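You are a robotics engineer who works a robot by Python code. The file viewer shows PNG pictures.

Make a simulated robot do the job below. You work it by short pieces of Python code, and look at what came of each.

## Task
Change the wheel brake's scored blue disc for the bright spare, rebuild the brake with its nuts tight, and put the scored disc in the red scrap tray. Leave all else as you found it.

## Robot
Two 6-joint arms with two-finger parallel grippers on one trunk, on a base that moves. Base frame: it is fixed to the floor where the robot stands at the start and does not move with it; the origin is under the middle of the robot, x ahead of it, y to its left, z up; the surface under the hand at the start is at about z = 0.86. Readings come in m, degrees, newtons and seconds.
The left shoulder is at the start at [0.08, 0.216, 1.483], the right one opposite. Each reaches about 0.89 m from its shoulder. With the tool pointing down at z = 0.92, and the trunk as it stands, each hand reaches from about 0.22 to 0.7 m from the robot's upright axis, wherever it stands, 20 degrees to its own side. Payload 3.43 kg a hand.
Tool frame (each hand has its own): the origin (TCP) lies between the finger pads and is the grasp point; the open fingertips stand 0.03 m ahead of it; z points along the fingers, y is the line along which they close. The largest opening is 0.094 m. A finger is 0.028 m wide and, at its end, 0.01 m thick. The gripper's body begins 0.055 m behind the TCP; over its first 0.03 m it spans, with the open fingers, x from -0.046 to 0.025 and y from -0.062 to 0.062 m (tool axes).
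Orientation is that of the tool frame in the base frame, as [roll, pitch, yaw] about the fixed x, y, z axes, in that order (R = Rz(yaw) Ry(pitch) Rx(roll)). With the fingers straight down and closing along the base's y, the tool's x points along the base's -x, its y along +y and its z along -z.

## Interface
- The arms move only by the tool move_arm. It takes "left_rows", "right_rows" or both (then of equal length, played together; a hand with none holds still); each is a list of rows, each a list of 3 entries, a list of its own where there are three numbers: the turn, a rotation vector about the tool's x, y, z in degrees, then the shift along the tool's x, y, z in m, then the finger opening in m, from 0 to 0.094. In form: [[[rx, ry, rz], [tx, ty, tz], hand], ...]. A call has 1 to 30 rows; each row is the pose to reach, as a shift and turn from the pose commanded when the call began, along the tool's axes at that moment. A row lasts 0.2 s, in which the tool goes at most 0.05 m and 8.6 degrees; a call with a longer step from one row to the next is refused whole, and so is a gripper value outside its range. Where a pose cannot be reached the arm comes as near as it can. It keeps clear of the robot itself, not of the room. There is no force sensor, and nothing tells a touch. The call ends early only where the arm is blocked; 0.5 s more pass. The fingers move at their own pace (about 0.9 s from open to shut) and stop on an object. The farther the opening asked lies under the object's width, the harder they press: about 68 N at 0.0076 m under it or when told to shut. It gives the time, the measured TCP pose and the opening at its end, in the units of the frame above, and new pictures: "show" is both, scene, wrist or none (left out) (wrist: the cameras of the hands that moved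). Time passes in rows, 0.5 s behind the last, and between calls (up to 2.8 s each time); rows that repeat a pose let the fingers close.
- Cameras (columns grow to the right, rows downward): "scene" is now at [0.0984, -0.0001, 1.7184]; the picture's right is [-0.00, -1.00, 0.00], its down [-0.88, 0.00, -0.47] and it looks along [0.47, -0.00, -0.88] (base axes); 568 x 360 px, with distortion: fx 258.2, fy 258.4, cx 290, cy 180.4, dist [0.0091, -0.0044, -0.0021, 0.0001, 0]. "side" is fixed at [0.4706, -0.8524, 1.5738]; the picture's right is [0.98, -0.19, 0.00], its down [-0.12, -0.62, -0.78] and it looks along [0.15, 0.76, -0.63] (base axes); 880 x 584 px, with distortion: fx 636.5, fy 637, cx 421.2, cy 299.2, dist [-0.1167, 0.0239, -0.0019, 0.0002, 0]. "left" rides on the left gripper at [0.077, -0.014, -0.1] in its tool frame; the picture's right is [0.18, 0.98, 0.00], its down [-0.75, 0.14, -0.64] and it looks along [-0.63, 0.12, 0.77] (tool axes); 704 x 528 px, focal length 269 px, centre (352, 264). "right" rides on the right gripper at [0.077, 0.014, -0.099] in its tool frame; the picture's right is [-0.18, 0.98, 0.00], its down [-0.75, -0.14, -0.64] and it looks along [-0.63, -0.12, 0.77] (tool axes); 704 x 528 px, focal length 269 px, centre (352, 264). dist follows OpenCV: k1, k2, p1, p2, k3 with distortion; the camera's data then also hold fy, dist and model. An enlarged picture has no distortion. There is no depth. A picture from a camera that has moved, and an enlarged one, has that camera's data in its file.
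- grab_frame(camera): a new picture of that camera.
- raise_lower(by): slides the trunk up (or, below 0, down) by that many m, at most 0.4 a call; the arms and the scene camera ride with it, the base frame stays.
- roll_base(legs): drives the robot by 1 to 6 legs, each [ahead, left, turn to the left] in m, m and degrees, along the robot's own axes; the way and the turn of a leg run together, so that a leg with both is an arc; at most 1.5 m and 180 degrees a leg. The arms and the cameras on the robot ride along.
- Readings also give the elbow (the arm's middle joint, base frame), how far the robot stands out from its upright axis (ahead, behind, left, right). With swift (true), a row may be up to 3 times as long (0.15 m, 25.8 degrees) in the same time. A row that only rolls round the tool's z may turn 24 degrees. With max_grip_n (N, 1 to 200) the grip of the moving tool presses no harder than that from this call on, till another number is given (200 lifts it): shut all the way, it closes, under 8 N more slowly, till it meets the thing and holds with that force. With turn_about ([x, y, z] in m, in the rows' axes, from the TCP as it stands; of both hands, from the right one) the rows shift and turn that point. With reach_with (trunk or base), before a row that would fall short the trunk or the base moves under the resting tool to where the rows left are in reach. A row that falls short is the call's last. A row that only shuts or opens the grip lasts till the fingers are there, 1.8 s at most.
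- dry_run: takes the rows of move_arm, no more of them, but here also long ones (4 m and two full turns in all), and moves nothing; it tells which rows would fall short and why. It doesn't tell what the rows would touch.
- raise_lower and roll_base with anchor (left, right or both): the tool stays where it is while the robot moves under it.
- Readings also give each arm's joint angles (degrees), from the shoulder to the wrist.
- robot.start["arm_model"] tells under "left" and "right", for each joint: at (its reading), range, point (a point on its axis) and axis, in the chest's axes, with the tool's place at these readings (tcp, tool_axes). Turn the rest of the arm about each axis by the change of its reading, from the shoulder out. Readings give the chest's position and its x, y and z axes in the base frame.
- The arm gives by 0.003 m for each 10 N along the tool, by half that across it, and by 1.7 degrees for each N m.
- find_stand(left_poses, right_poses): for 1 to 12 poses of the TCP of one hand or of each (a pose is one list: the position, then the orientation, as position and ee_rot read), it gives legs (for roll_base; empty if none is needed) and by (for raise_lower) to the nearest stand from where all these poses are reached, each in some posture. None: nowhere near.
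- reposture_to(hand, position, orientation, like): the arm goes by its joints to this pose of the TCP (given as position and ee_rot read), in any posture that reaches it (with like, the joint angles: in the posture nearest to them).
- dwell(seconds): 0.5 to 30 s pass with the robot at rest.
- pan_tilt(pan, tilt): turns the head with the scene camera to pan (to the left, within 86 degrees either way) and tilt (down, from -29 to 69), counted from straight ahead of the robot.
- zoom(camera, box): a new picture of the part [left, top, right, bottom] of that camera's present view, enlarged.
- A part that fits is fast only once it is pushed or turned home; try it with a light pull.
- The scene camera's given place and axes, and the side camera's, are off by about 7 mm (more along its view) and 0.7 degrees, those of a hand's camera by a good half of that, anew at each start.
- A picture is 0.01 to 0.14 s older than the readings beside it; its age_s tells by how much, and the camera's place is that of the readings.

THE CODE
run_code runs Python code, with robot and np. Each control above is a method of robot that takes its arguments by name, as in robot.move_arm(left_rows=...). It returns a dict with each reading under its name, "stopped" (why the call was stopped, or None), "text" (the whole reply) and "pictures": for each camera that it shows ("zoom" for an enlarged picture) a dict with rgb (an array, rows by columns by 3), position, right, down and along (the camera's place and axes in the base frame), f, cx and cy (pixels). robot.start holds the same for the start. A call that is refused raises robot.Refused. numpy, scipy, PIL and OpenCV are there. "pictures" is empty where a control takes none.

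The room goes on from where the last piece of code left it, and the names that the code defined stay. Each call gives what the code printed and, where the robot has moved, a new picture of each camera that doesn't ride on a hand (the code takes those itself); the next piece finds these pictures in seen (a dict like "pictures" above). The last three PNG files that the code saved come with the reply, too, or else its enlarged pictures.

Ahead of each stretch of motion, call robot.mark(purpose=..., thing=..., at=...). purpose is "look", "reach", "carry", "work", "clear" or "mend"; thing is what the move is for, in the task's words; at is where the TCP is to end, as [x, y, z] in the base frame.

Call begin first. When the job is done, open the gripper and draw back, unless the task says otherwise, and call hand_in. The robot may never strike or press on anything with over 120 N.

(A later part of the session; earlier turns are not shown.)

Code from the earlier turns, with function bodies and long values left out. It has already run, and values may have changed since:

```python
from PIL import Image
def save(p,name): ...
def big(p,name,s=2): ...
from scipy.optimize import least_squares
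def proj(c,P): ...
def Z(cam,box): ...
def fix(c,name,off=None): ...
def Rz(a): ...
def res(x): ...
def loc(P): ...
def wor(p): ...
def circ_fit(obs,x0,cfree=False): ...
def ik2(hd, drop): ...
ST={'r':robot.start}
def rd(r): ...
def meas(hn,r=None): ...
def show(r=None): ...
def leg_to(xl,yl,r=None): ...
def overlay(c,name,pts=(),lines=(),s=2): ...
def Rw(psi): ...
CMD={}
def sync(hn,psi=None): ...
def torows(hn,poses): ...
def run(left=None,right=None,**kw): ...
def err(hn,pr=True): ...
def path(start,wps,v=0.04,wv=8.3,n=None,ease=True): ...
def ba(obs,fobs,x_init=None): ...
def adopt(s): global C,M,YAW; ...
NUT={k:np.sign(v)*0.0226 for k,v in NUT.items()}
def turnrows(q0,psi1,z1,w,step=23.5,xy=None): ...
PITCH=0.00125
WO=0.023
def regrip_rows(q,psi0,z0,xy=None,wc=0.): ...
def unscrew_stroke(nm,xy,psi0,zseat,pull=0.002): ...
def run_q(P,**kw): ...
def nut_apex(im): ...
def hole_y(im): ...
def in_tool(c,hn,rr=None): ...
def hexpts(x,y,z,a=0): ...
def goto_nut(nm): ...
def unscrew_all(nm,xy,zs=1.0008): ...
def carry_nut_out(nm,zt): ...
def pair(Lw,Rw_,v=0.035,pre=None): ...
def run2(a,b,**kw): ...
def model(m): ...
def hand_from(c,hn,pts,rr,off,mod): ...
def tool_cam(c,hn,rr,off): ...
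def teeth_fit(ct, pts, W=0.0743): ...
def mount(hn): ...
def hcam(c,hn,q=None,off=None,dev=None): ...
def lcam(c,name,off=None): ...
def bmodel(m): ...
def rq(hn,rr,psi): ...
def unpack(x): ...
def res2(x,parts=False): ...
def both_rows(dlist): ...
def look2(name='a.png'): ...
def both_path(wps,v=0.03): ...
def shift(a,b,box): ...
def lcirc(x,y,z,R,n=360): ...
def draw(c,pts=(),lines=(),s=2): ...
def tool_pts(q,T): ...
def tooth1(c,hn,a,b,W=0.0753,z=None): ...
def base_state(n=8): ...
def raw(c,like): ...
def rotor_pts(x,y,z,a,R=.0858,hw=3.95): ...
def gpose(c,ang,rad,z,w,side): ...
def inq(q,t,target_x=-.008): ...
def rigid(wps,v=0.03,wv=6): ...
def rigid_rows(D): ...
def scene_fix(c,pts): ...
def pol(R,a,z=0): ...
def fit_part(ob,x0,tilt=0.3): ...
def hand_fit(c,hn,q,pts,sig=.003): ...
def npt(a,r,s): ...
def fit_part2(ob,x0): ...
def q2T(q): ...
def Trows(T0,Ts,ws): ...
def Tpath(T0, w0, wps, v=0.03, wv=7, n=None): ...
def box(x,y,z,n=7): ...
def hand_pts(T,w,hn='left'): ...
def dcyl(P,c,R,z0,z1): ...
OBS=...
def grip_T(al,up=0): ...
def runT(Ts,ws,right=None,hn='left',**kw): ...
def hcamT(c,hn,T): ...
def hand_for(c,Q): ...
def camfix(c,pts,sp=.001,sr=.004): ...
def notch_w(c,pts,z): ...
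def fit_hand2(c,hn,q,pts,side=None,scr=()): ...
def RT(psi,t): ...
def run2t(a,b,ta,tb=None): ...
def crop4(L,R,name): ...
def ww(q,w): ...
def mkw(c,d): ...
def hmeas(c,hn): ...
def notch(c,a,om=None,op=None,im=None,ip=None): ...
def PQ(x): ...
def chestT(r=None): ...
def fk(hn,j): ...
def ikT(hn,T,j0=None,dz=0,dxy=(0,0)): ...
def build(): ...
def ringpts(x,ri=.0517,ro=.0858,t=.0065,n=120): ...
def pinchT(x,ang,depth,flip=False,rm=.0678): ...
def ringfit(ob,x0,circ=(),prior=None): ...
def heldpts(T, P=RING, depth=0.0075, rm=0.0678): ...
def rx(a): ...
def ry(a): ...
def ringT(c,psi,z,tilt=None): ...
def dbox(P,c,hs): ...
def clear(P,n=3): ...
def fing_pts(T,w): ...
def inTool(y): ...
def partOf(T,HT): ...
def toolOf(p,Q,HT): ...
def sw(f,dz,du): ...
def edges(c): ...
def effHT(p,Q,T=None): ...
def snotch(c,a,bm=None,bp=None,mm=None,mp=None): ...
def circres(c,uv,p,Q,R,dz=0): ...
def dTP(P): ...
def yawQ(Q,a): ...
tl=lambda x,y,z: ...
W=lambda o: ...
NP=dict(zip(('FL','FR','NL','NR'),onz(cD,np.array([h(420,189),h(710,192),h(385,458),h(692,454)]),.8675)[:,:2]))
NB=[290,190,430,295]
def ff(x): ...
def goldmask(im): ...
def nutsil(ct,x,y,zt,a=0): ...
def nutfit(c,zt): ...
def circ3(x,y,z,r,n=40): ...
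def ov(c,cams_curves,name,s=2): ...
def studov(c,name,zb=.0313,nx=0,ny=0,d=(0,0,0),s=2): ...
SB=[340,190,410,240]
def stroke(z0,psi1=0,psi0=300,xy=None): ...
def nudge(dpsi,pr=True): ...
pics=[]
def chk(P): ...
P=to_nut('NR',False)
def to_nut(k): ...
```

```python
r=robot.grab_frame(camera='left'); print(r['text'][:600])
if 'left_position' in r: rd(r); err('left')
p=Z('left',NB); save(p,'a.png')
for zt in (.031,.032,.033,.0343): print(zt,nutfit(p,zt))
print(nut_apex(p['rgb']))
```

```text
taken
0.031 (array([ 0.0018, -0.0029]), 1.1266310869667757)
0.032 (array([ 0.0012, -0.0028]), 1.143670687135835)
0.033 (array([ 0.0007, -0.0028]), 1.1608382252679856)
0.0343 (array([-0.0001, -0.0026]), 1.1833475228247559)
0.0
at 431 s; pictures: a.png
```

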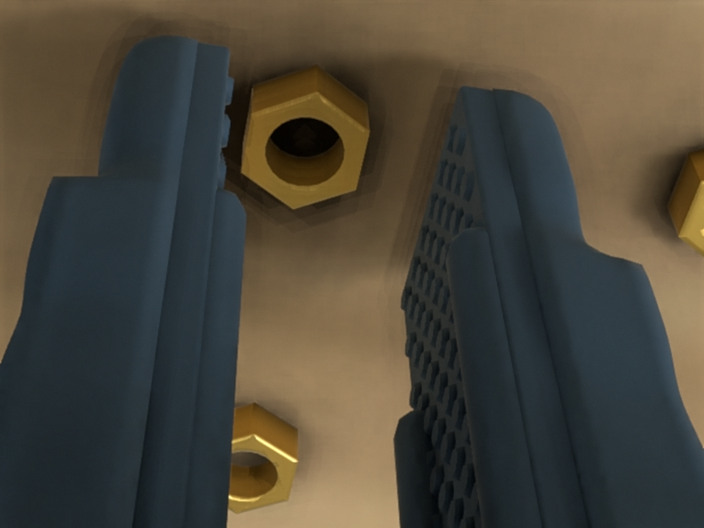

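```python
def cornerfit(p,top,bot=[]):
    ct=hcam(p,'left')
    def res(x):
        T=proj(ct,hexpts(x[0],x[1],x[2],x[3])); B=proj(ct,hexpts(x[0],x[1],x[2]+.0065,x[3])); o=[]
        for u in top: d=T-u; o+=list(d[np.argmin((d**2).sum(1))])
        for u in bot: d=B-u; o+=list(d[np.argmin((d**2).sum(1))])
        return o
    x0,_=nutfit(p,.033)
    s=least_squares(res,[x0[0],x0[1],.033,0],x_scale=[.001,.001,.001,1]); return s.x,np.sqrt(np.mean(s.fun**2))
print(cornerfit(p,[(316,92),(369.5,131),(356,190),(294,209),(241,171),(250,112)],[(317,66),(368,102)]))
c=robot.grab_frame(camera='left')['pictures']['left']; print(c.keys(), loc(c['position']), hcam(c,'left',CMD['left'])['position'])
print(ST['r']['text'])
```

```text
(array([ 0.0015, -0.0023,  0.032 , -0.0713]), np.float64(0.9333747470375556))
dict_keys(['position', 'right', 'down', 'along', 'f', 'cx', 'cy', 'age_s', 'rgb']) [[-0.0262  0.1459  0.998 ]] [-0.0274  0.1444  1.0014]
time_s: 430.7
left_position: [0.6501, 0.2828, 0.8982]
left_ee_rot: [179.8, 0.1, 167.6]
left_grip_width: 0.0227
left_joint angles: [-4.9, 17.6, 0.0, 67.5, -0.2, -85.1, 5.4]
left_elbow: [0.352, 0.3752, 1.1681]
right_position: [0.3846, -0.2161, 0.9882]
right_ee_rot: [-179.9, -0.2, -102.7]
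right_grip_width: 0.0527
right_joint angles: [26.1, -1.6, 0.0, 108.2, -0.1, -106.4, -116.1]
right_elbow: [0.1384, -0.0156, 1.1377]
left joints allow a turn about the tool's z of: [170.0, -160.0]
trunk travel left (down, up): [-0.833, 0.007]
robot x, y, heading: [0.0879, 0.2308, -12.8]
stands out: [0.583, 0.373, 0.366, 0.47]
chest position: [0.0881, 0.2263, 1.5006]
chest axes: [[0.9753, -0.2209, -0.0004], [0.2209, 0.9753, 0.0001], [0.0003, -0.0002, 1.0]]
head pan, tilt: [-0.2, 62.2]
at 431 s; pictures: none, as the robot has not moved
```

```python
q=np.array([.0485,.1580,.8942,180,WO])
r=run_q(path(CMD['left'],[q],v=.005)+[ww(q,0)]); err('left')
p=Z('left',NB); ct=hcam(p,'left'); ov(p,[(ct,hexpts(0,0,.031),(0,0,255)),(ct,hexpts(0,0,.0245),(0,0,255))],'a.png')
```

```text
left cmd [  0.0485   0.158    0.8942 180.       0.    ] err mm [ 1.6  1.5 -1.4] rot [-0.3  -0.2   0.19] w 0.0119 j7 5.4 t 432.2
at 432 s; pictures: scene, side, a.png
```

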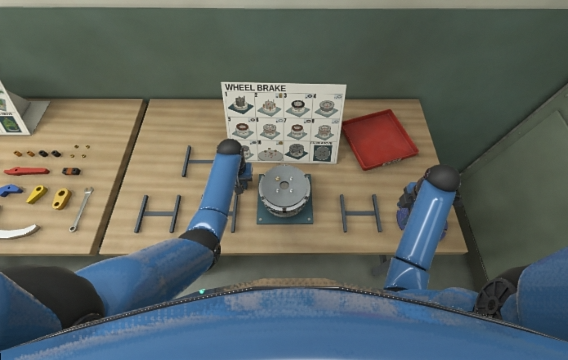

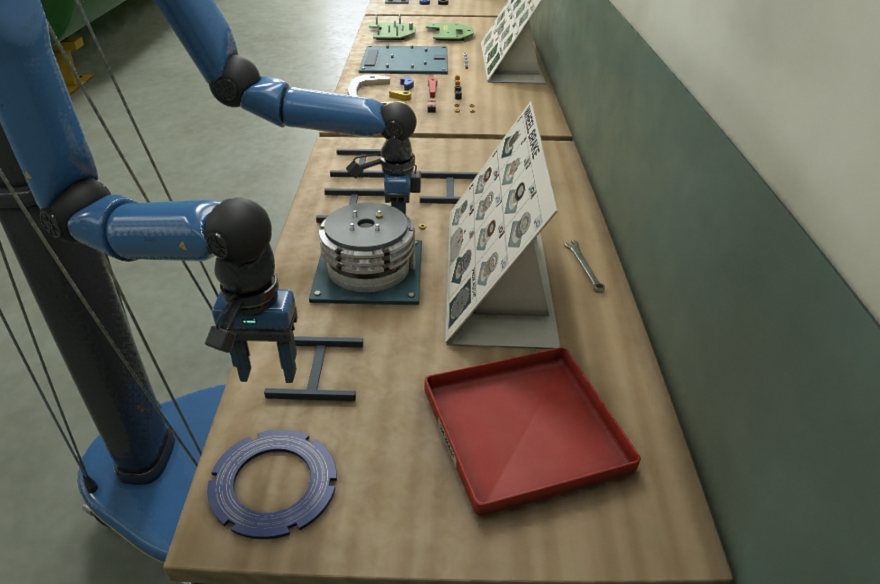

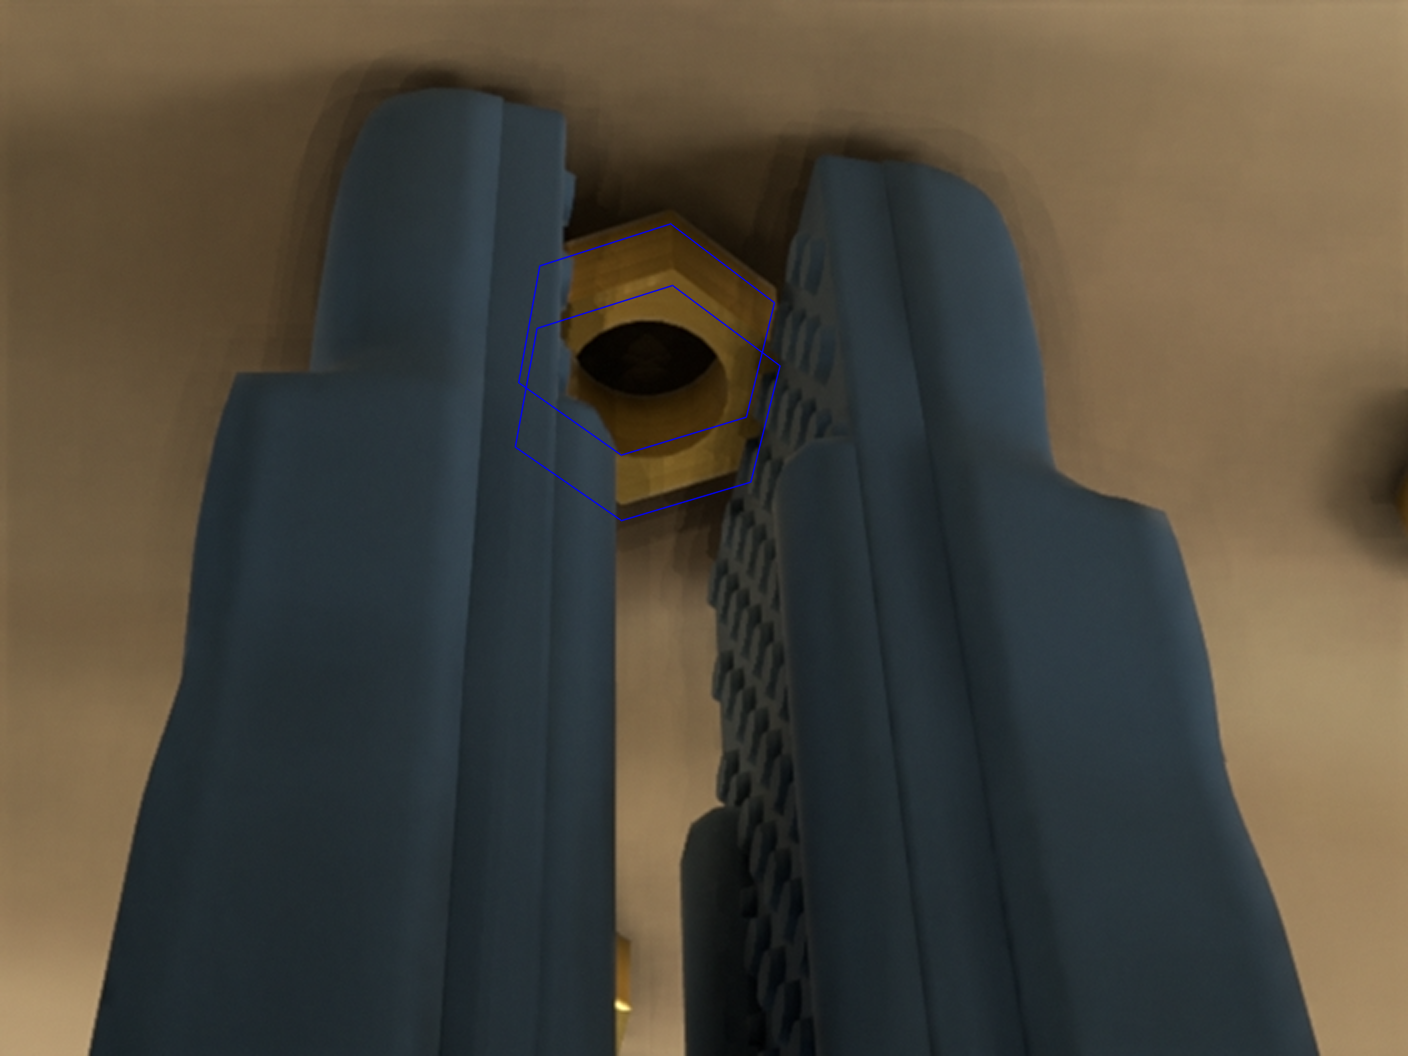

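```python
STUD={k:v+.0003 for k,v in NUT.items()}
def to_stud(k,name):
    OBS.pop('n'+k,None)
    c=CMD['left'].copy(); s=STUD[k]; q=np.r_[s,1.0178,300,0]; a=c[:2]; f=lambda t:a+(s-a)*t
    P=path(c,[np.r_[f(.01),.93,185,0],np.r_[f(.22),1.014,225,0],np.r_[f(.85),1.023,285,0],q],v=.04)
    ck=chk(P); print(len(P),ck); assert min(d for _,d in ck[1:])>4
    robot.mark(purpose='carry',thing=name,at=wor(np.r_[s,1.007]).ravel().tolist())
    r=run_q(P); err('left'); print(r['left_joint angles'])
to_stud('NR','near-right nut')
studov(Z('left',[230,130,430,280]),'a.png',zb=.0318,nx=.0003,d=(0,0,-.0013)); save(Z('side',SB),'b.png')
```

```text
16 [('R3', 16.4), ('TP', 37.5), ('R3', 42.4), ('R3', 38.6), ('R3', 34.1), ('R3', 32.3), ('TP', 25.0), ('TP', 19.0), ('TP', 19.4), ('TP', 20.7), ('stud0', 11.7), ('stud2', 10.5), ('stud2', 10.7), ('stud3', 10.5), ('stud3', 7.5), ('stud3', 5.8)]
left cmd [ -0.0223  -0.0223   1.0178 300.       0.    ] err mm [ 0.1  0.6 -1.6] rot [-0.22 -0.01  0.19] w 0.0118 j7 150.5 t 435.9
[-30.1, 15.1, 0.0, 92.3, 0.1, -107.3, 150.5]
at 436 s; pictures: scene, side, a.png, b.png
```

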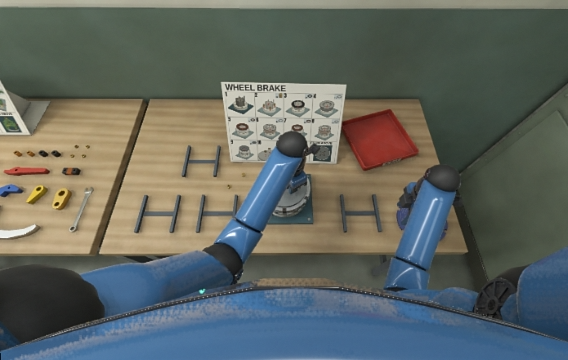

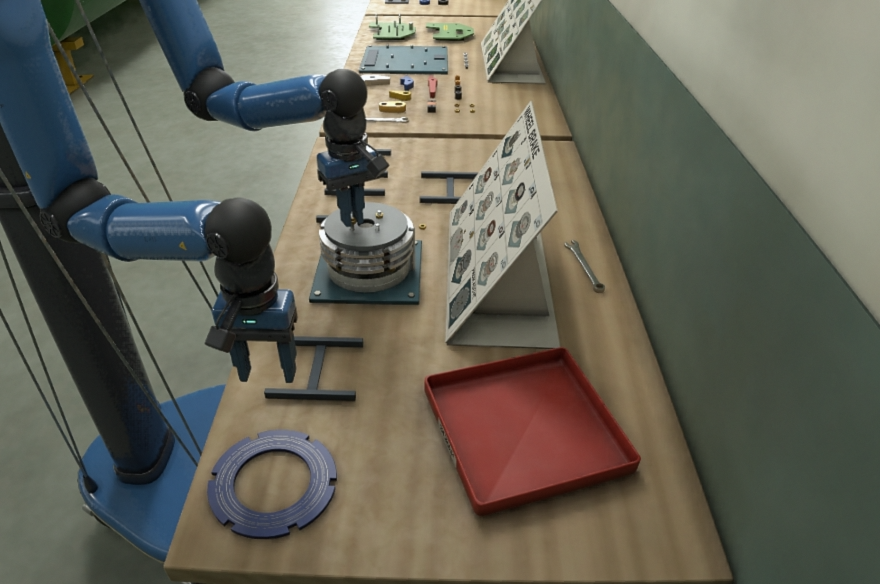

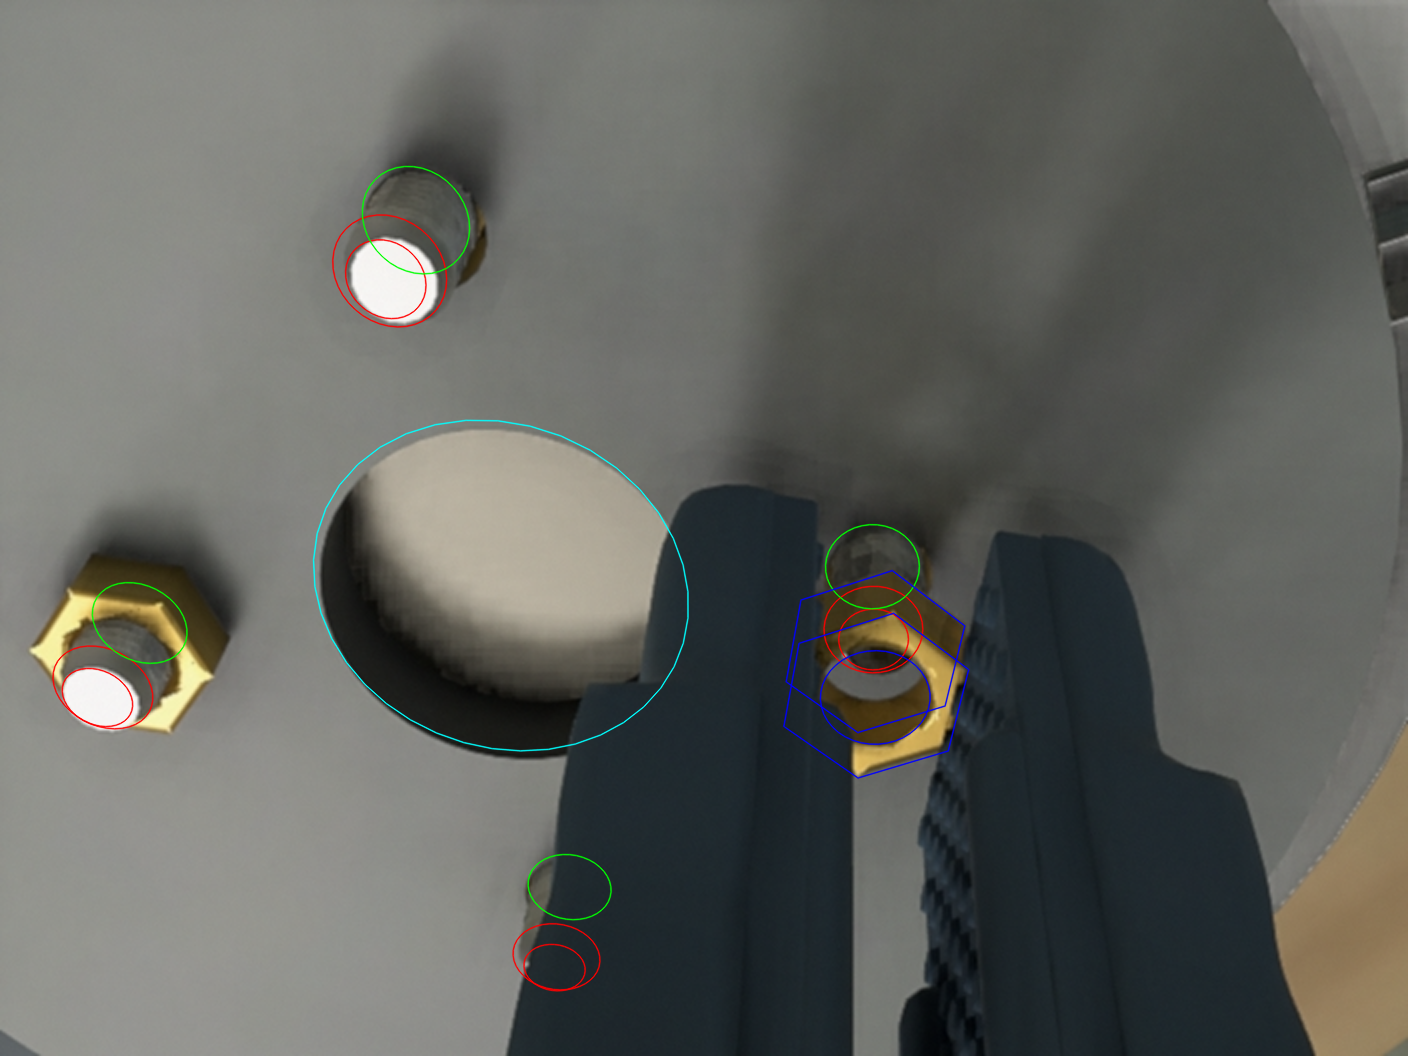

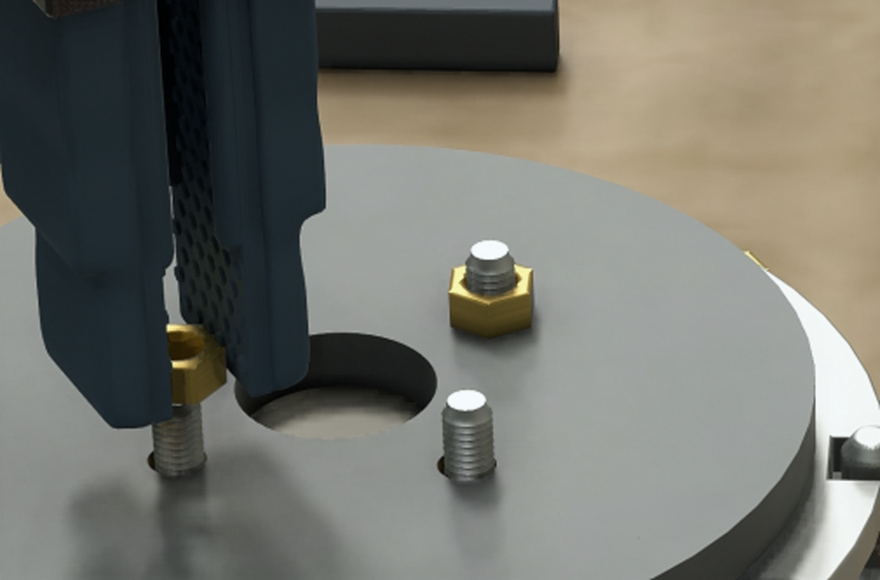

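```python
def crop(): return Z('left',NB)['rgb'][40:320,200:480]
def sheet(pics,name='a.png',s=1.25):
    im=np.hstack(pics); Image.fromarray(im).resize((int(im.shape[1]*s),int(im.shape[0]*s)),Image.LANCZOS).save(name)
def start_nut(k,name,xy,z):
    q=np.r_[xy,z,300,0]
    r=run_q(path(CMD['left'],[np.r_[xy,1.015,300,0],q],v=.003)); e,rv=err('left'); pics=[crop()]
    if e[2]>2.5: sheet(pics); print('not down'); return False
    robot.mark(purpose='work',thing=name,at=wor(np.r_[STUD[k],1.002]).ravel().tolist())
    r=run_q(turnrows(q,0,z-PITCH*300/360,0,xy=STUD[k])); err('left'); pics.append(crop())
    stroke(1.0060); pics.append(crop()); sheet(pics); return True
start_nut('NR','near-right nut',np.array([-.0226,-.0222]),1.0074)
studov(Z('left',[230,130,430,280]),'b.png',zb=.031,d=(0,0,-.0013))
```

```text
left cmd [ -0.0226  -0.0222   1.0074 300.       0.    ] err mm [-0.5  0.4 -1.5] rot [-0.05  0.09 -0.01] w 0.0118 j7 150.4 t 437.2
left cmd [-0.0223 -0.0223  1.0064  0.      0.    ] err mm [-0.1 -0.4 -0.6] rot [0.1  0.1  0.29] w 0.0118 j7 -149.5 t 440.2
left cmd [-0.0223 -0.0223  1.005   0.      0.    ] err mm [ 0.1 -0.1 -1.7] rot [0.2  0.1  0.39] w 0.0119 j7 -149.4 t 447.3
at 447 s; pictures: scene, side, a.png, b.png
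```

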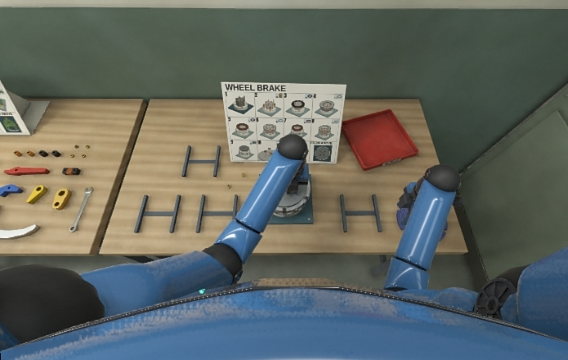

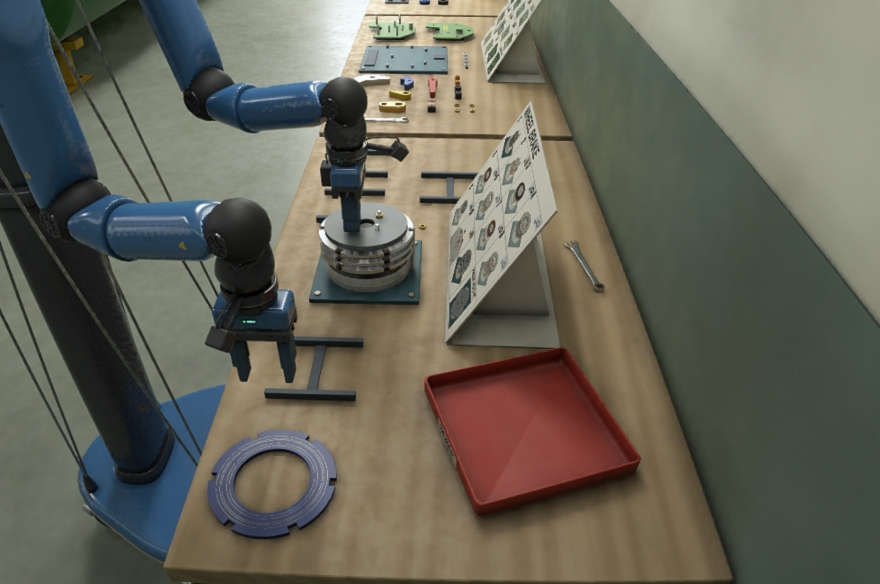

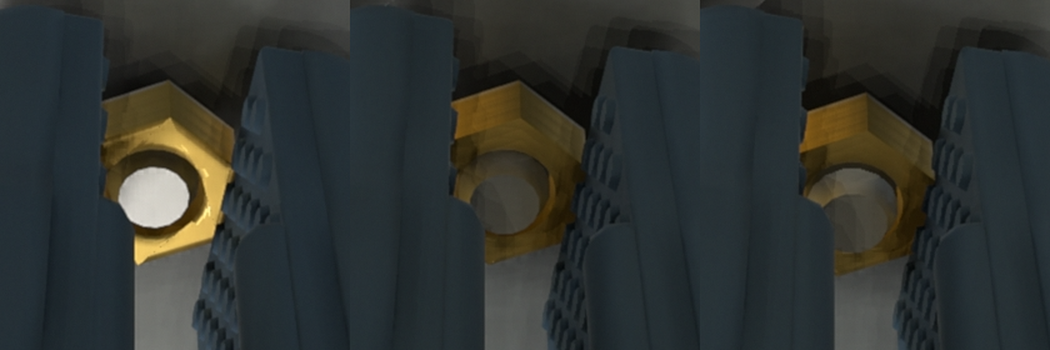

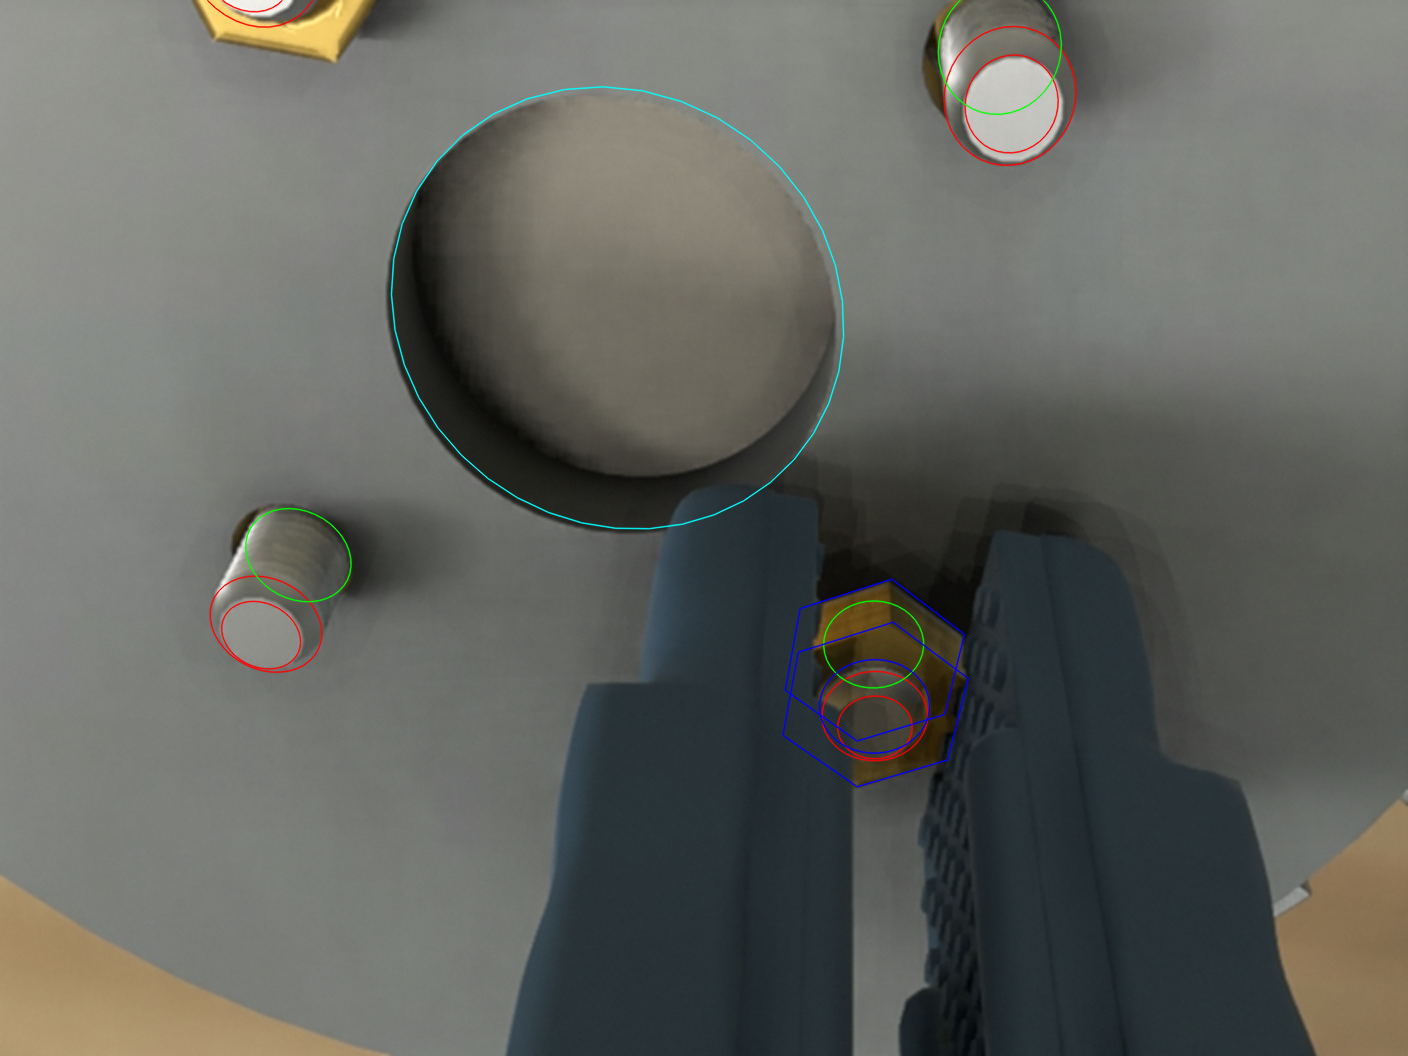

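```python
def run_down():
    pics=[]
    for psi1 in (0,0,60):
        r=stroke(CMD['left'][2]+(.0001 if psi1 else 0),psi1=psi1); pics.append(crop())
        if r['left_grip_width']>.0123 or err('left',False)[1][2]>.75: print('resists'); break
    sheet(pics)
run_down(); save(Z('side',SB),'b.png')
```

```text
left cmd [-0.0223 -0.0223  1.0039  0.      0.    ] err mm [ 0.3  0.8 -1.9] rot [0.2  0.3  0.19] w 0.0119 j7 -149.5 t 454.3
left cmd [-0.0223 -0.0223  1.0029  0.      0.    ] err mm [ 1.6  0.7 -1.7] rot [ 0.1  -0.1   0.09] w 0.0119 j7 -149.5 t 461.6
left cmd [-0.0223 -0.0223  1.0021 60.      0.    ] err mm [ 0.8  2.1 -0.5] rot [0.15 0.26 0.39] w 0.0119 j7 -89.3 t 468.6
at 469 s; pictures: scene, side, a.png, b.png
```

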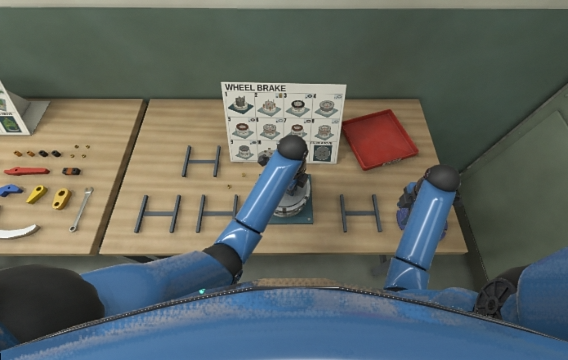

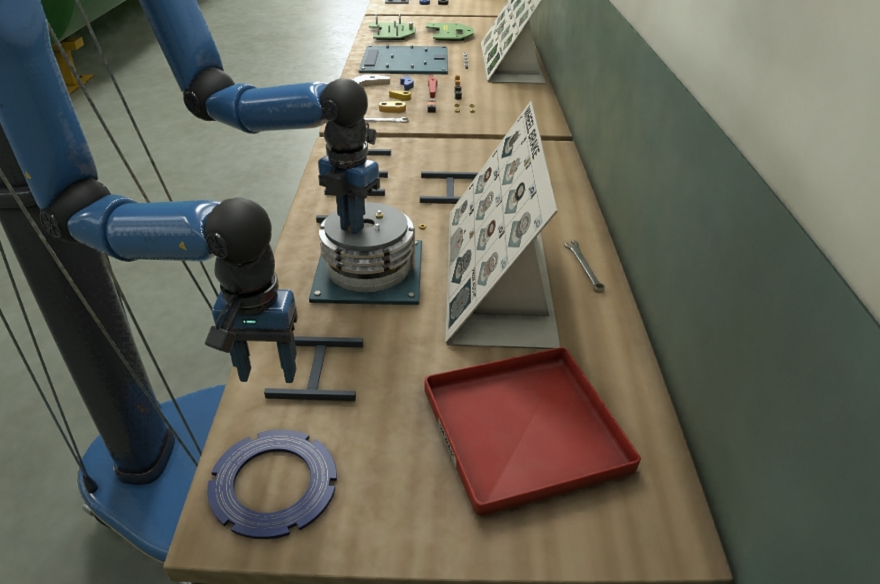

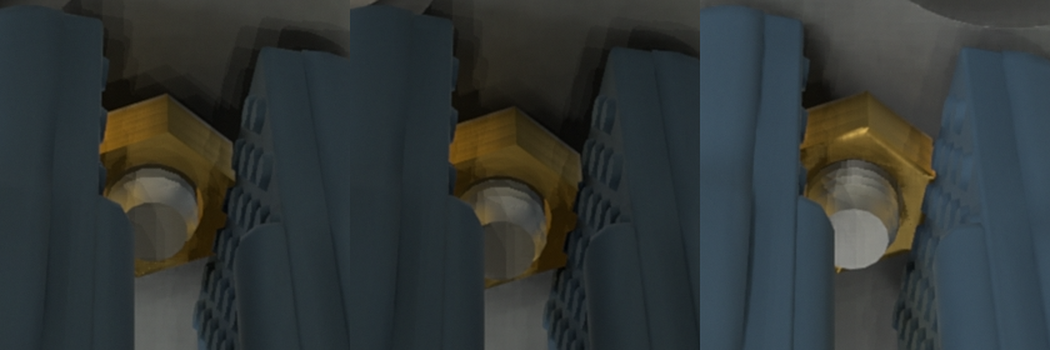

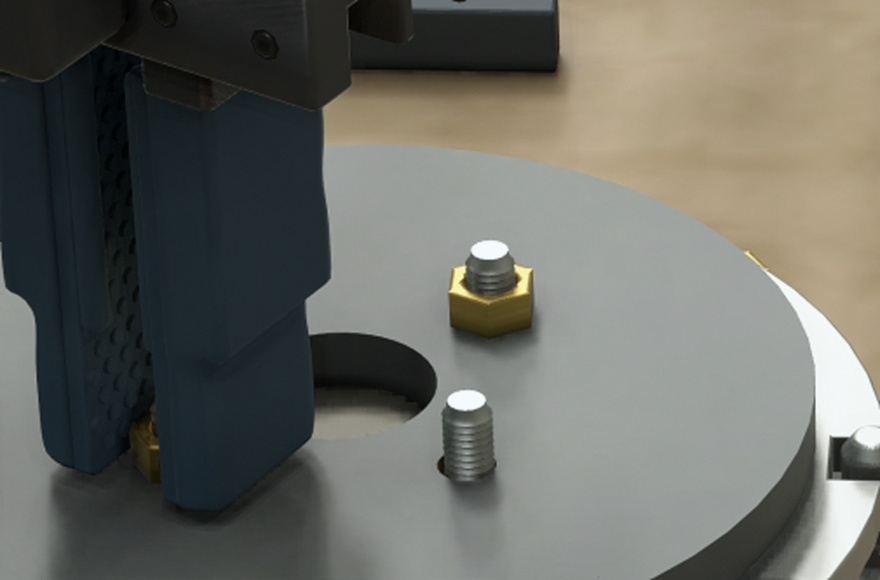

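```python
def tighten(first=252,steps=(14,14,14,14,14,14,14,14)):
    pics=[]
    r=stroke(1.0020,psi1=first); pics.append(crop()); w=r['left_grip_width']
    for d in steps:
        if w>.0126: break
        w,lag=nudge(d); pics.append(crop())
    sheet(pics[-5:],s=1.0)
tighten()
```

```text
left cmd [ -0.0223  -0.0223   1.0018 252.       0.    ] err mm [-0.9 -0.7  0.3] rot [-0.1   0.35  0.99] w 0.0121 j7 103.4 t 473.5
left cmd [ -0.0223  -0.0223   1.0018 238.       0.    ] err mm [-1.1 -0.6  0.3] rot [-0.15  0.33  1.19] w 0.0121 j7 89.6 t 474.0
left cmd [ -0.0223  -0.0223   1.0017 224.       0.    ] err mm [-1.2 -0.4  0.4] rot [-0.35  0.21  1.39] w 0.0122 j7 75.6 t 474.6
left cmd [ -0.0223  -0.0223   1.0017 210.       0.    ] err mm [-0.  -0.   0.3] rot [-0.07  0.31  1.29] w 0.0124 j7 61.6 t 475.2
left cmd [ -0.0223  -0.0223   1.0016 196.       0.    ] err mm [ 0.6  0.5 -1.2] rot [-0.18  0.26  1.29] w 0.0126 j7 47.6 t 475.7
left cmd [ -0.0223  -0.0223   1.0016 182.       0.    ] err mm [1.  0.1 0. ] rot [-0.    0.1   0.59] w 0.0134 j7 32.9 t 476.4
at 476 s; pictures: scene, side, a.png
```

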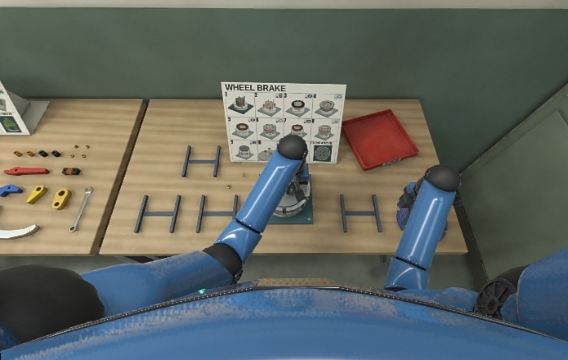

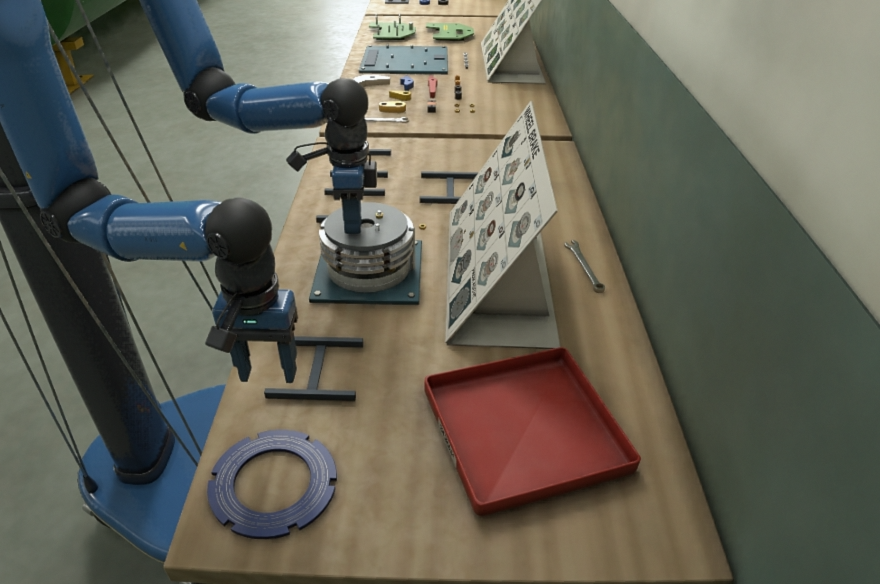

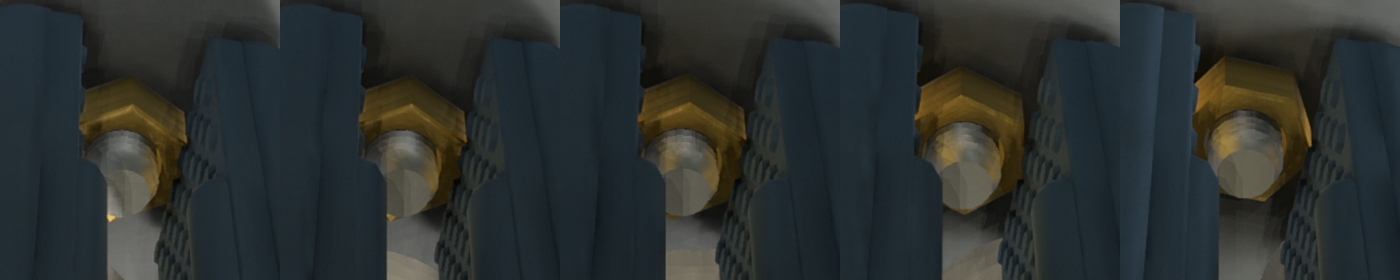

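```python
p=Z('left',[330,205,385,246]); big(p,'a.png'); PZ=p
```

```text
at 476 s; pictures: a.png
```

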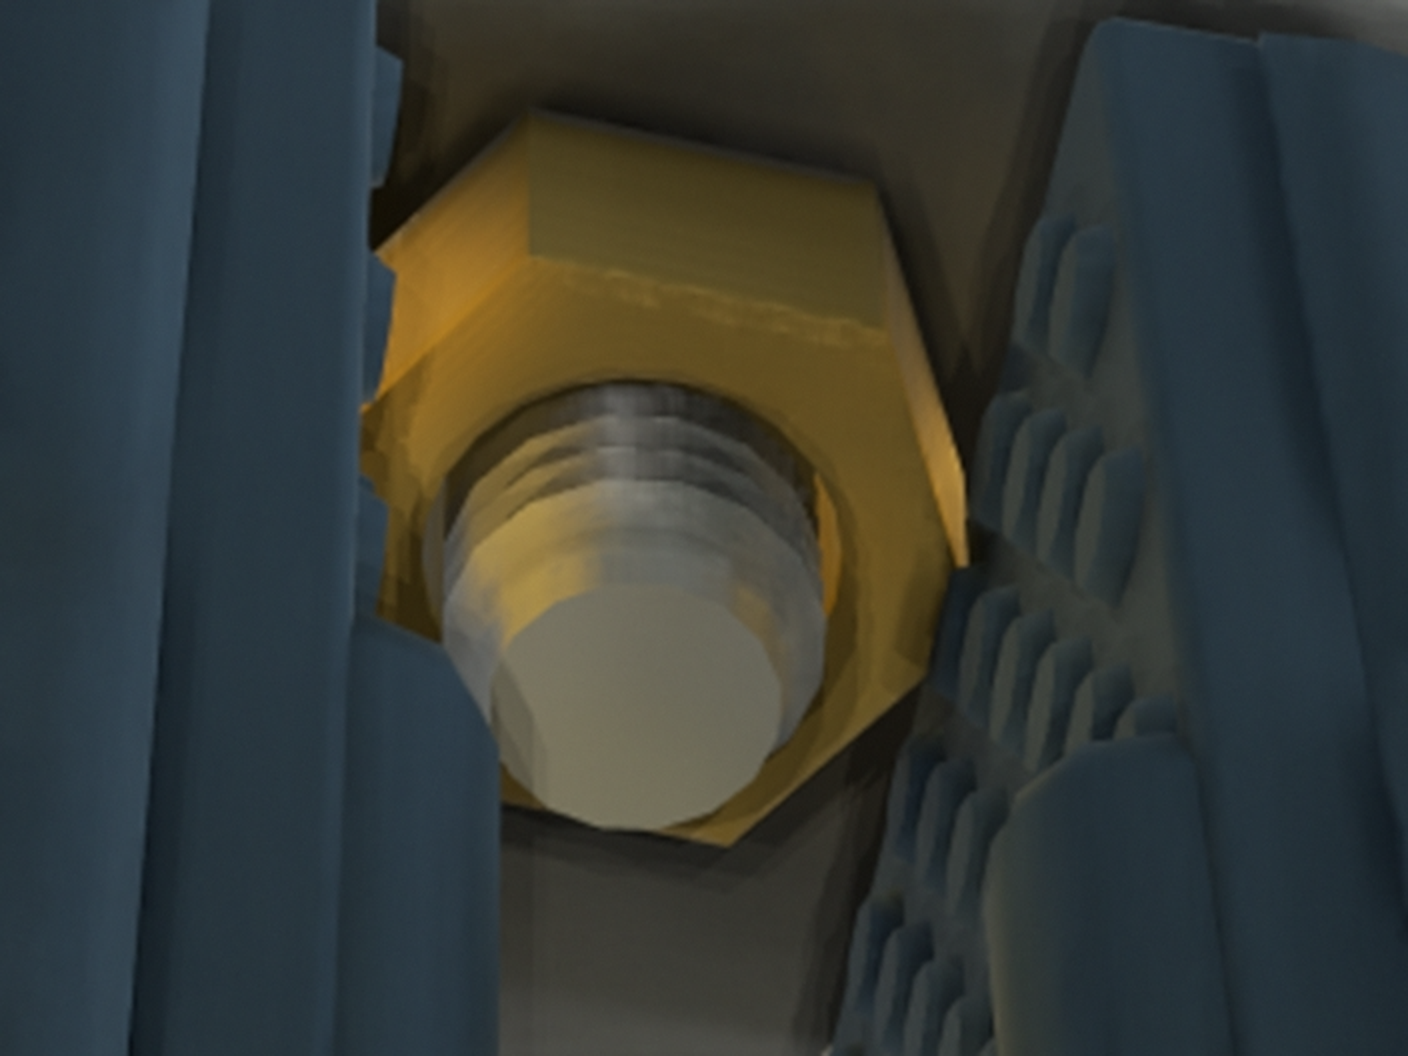

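```python
def cornerfit(p,top,bot=[],x0=(0,0,.024,0),s=1):
    ct=hcam(p,'left'); top=np.array(top,float)/s; bot=np.array(bot,float)/s
    def res(x):
        T=proj(ct,hexpts(x[0],x[1],x[2],x[3])); B=proj(ct,hexpts(x[0],x[1],x[2]+.0065,x[3])); o=[]
        for u in top: d=T-u; o+=list(d[np.argmin((d**2).sum(1))])
        for u in bot: d=B-u; o+=list(d[np.argmin((d**2).sum(1))])
        return o
    S=[least_squares(res,[x0[0],x0[1],x0[2],a],x_scale=[.001,.001,.001,1]) for a in(-25,-12,0,12,25)]; s_=min(S,key=lambda s:s.cost)
    return s_.x,np.sqrt(np.mean(s_.fun**2))
x,e=cornerfit(PZ,[(528,256),(886,331),(728,846)],[(531,107),(872,180)],s=2); print(x,e)
print('nut psi',CMD['left'][3]+err('left',False)[1][2]-x[3])
```

```text
[  0.0013   0.       0.0261 -26.7129] 0.7584698133114481
nut psi 209.3037037397394
at 476 s; pictures: none, as the robot has not moved
```

```python
P=regrip_rows(CMD['left'],209,1.0016); r=run_q(P); err('left'); p0=Z('left',[330,205,385,246])
w,lag=nudge(10); PZ=Z('left',[330,205,385,246]); big(PZ,'a.png'); big(p0,'b.png')
```

```text
left cmd [ -0.0223  -0.0223   1.0016 209.       0.    ] err mm [ 1.4  1.4 -0.8] rot [-0.01  0.22  0.19] w 0.0119 j7 59.5 t 479.0
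left cmd [ -0.0223  -0.0223   1.0016 199.       0.    ] err mm [ 1.8  1.3 -0.8] rot [0.12 0.26 1.39] w 0.0122 j7 50.6 t 479.6
at 480 s; pictures: scene, side, a.png, b.png
```

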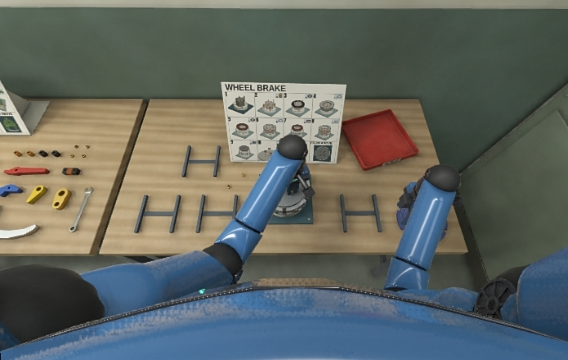

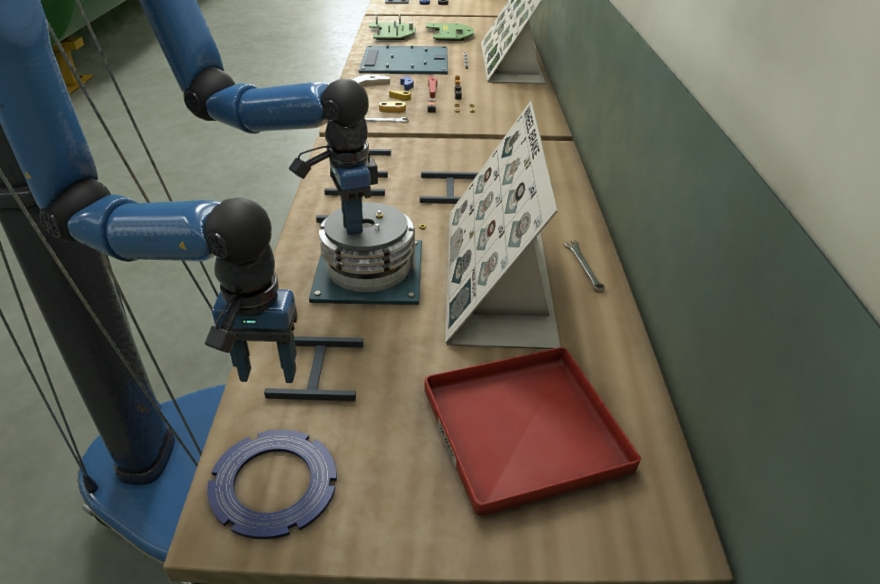

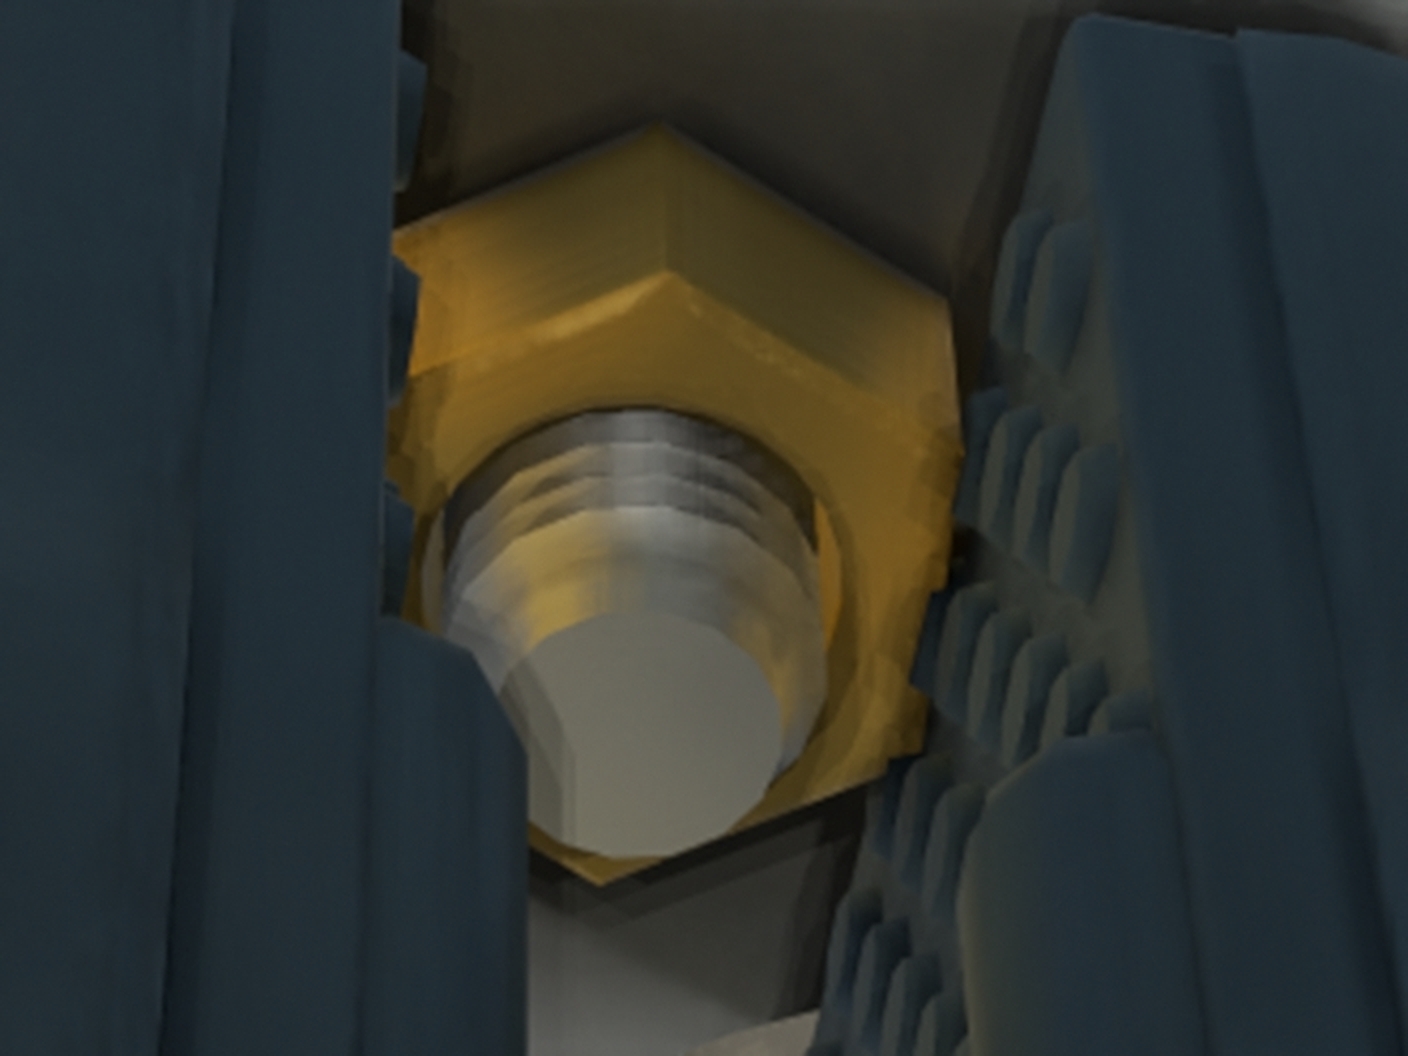

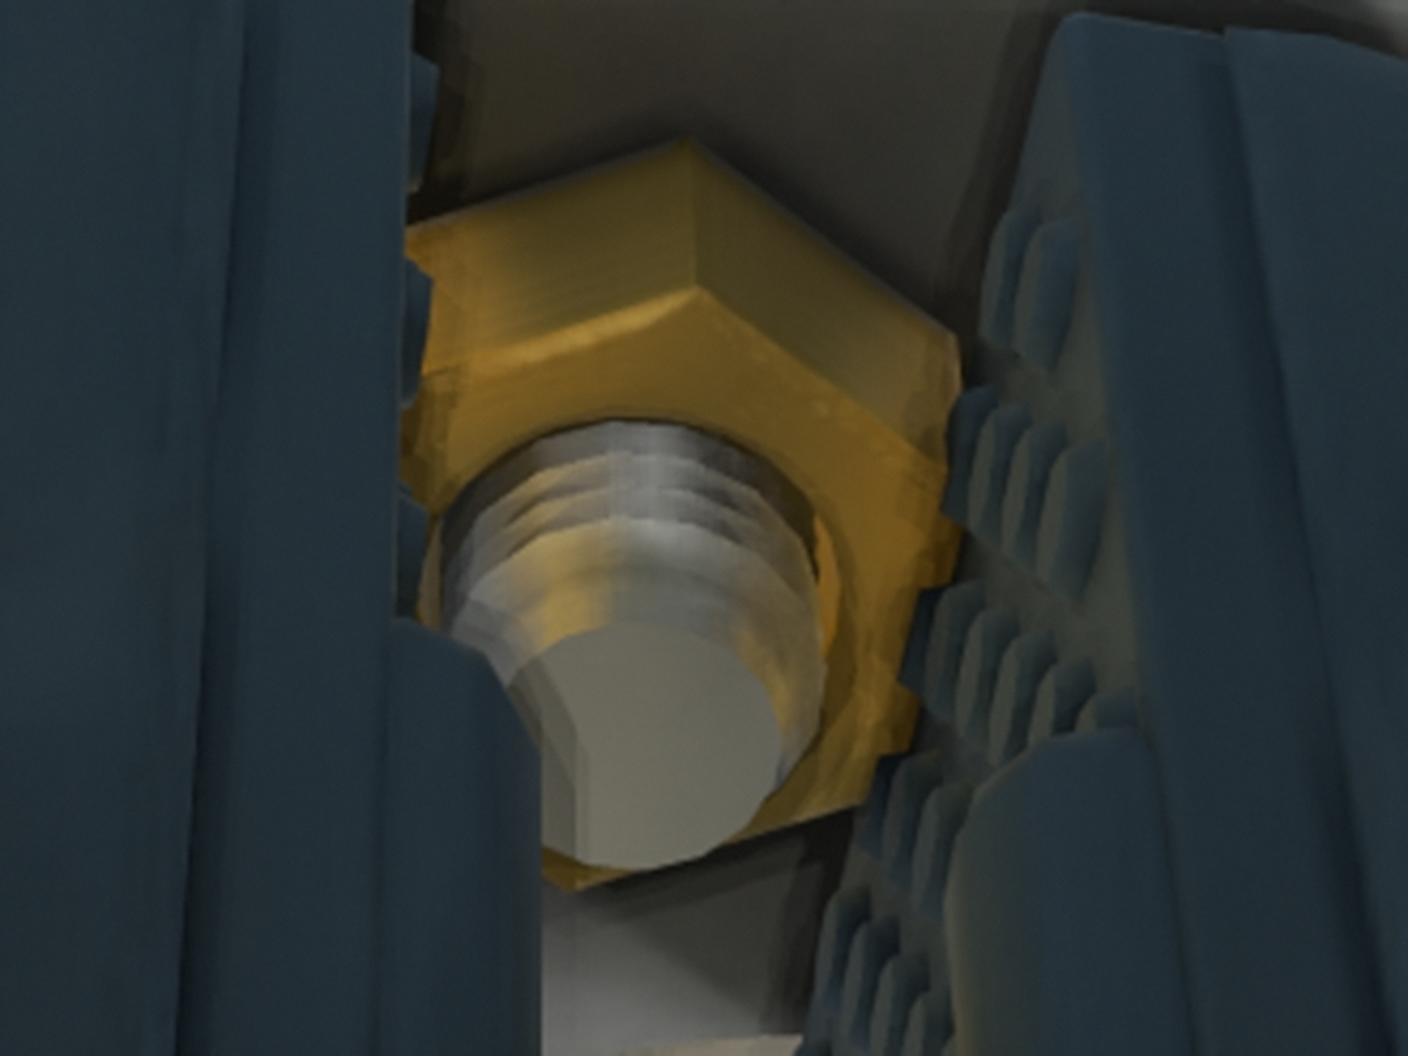

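```python
x,e=cornerfit(p0,[(697,286),(573,891)],[(687,136),(957,337)],s=2); print(x,e,209+.19-x[3])
x,e=cornerfit(PZ,[(667,270),(600,885),(962,445)],[(660,121),(946,298)],s=2); print(x,e,199+1.39-x[3])
```

```text
[ 0.0007  0.0001  0.0256 -0.5963] 1.0692010571214627 209.78626162556097
[ 0.0011  0.      0.0254 -5.5595] 1.700342767792094 205.94945867400367
at 480 s; pictures: none, as the robot has not moved
```

```python
w,lag=nudge(12); PZ=Z('left',[330,205,385,246]); big(PZ,'a.png')
```

```text
left cmd [ -0.0223  -0.0223   1.0015 187.       0.    ] err mm [ 1.9  1.  -0.6] rot [-0.03  0.2   0.59] w 0.0131 j7 37.9 t 480.7
at 481 s; pictures: scene, side, a.png
```

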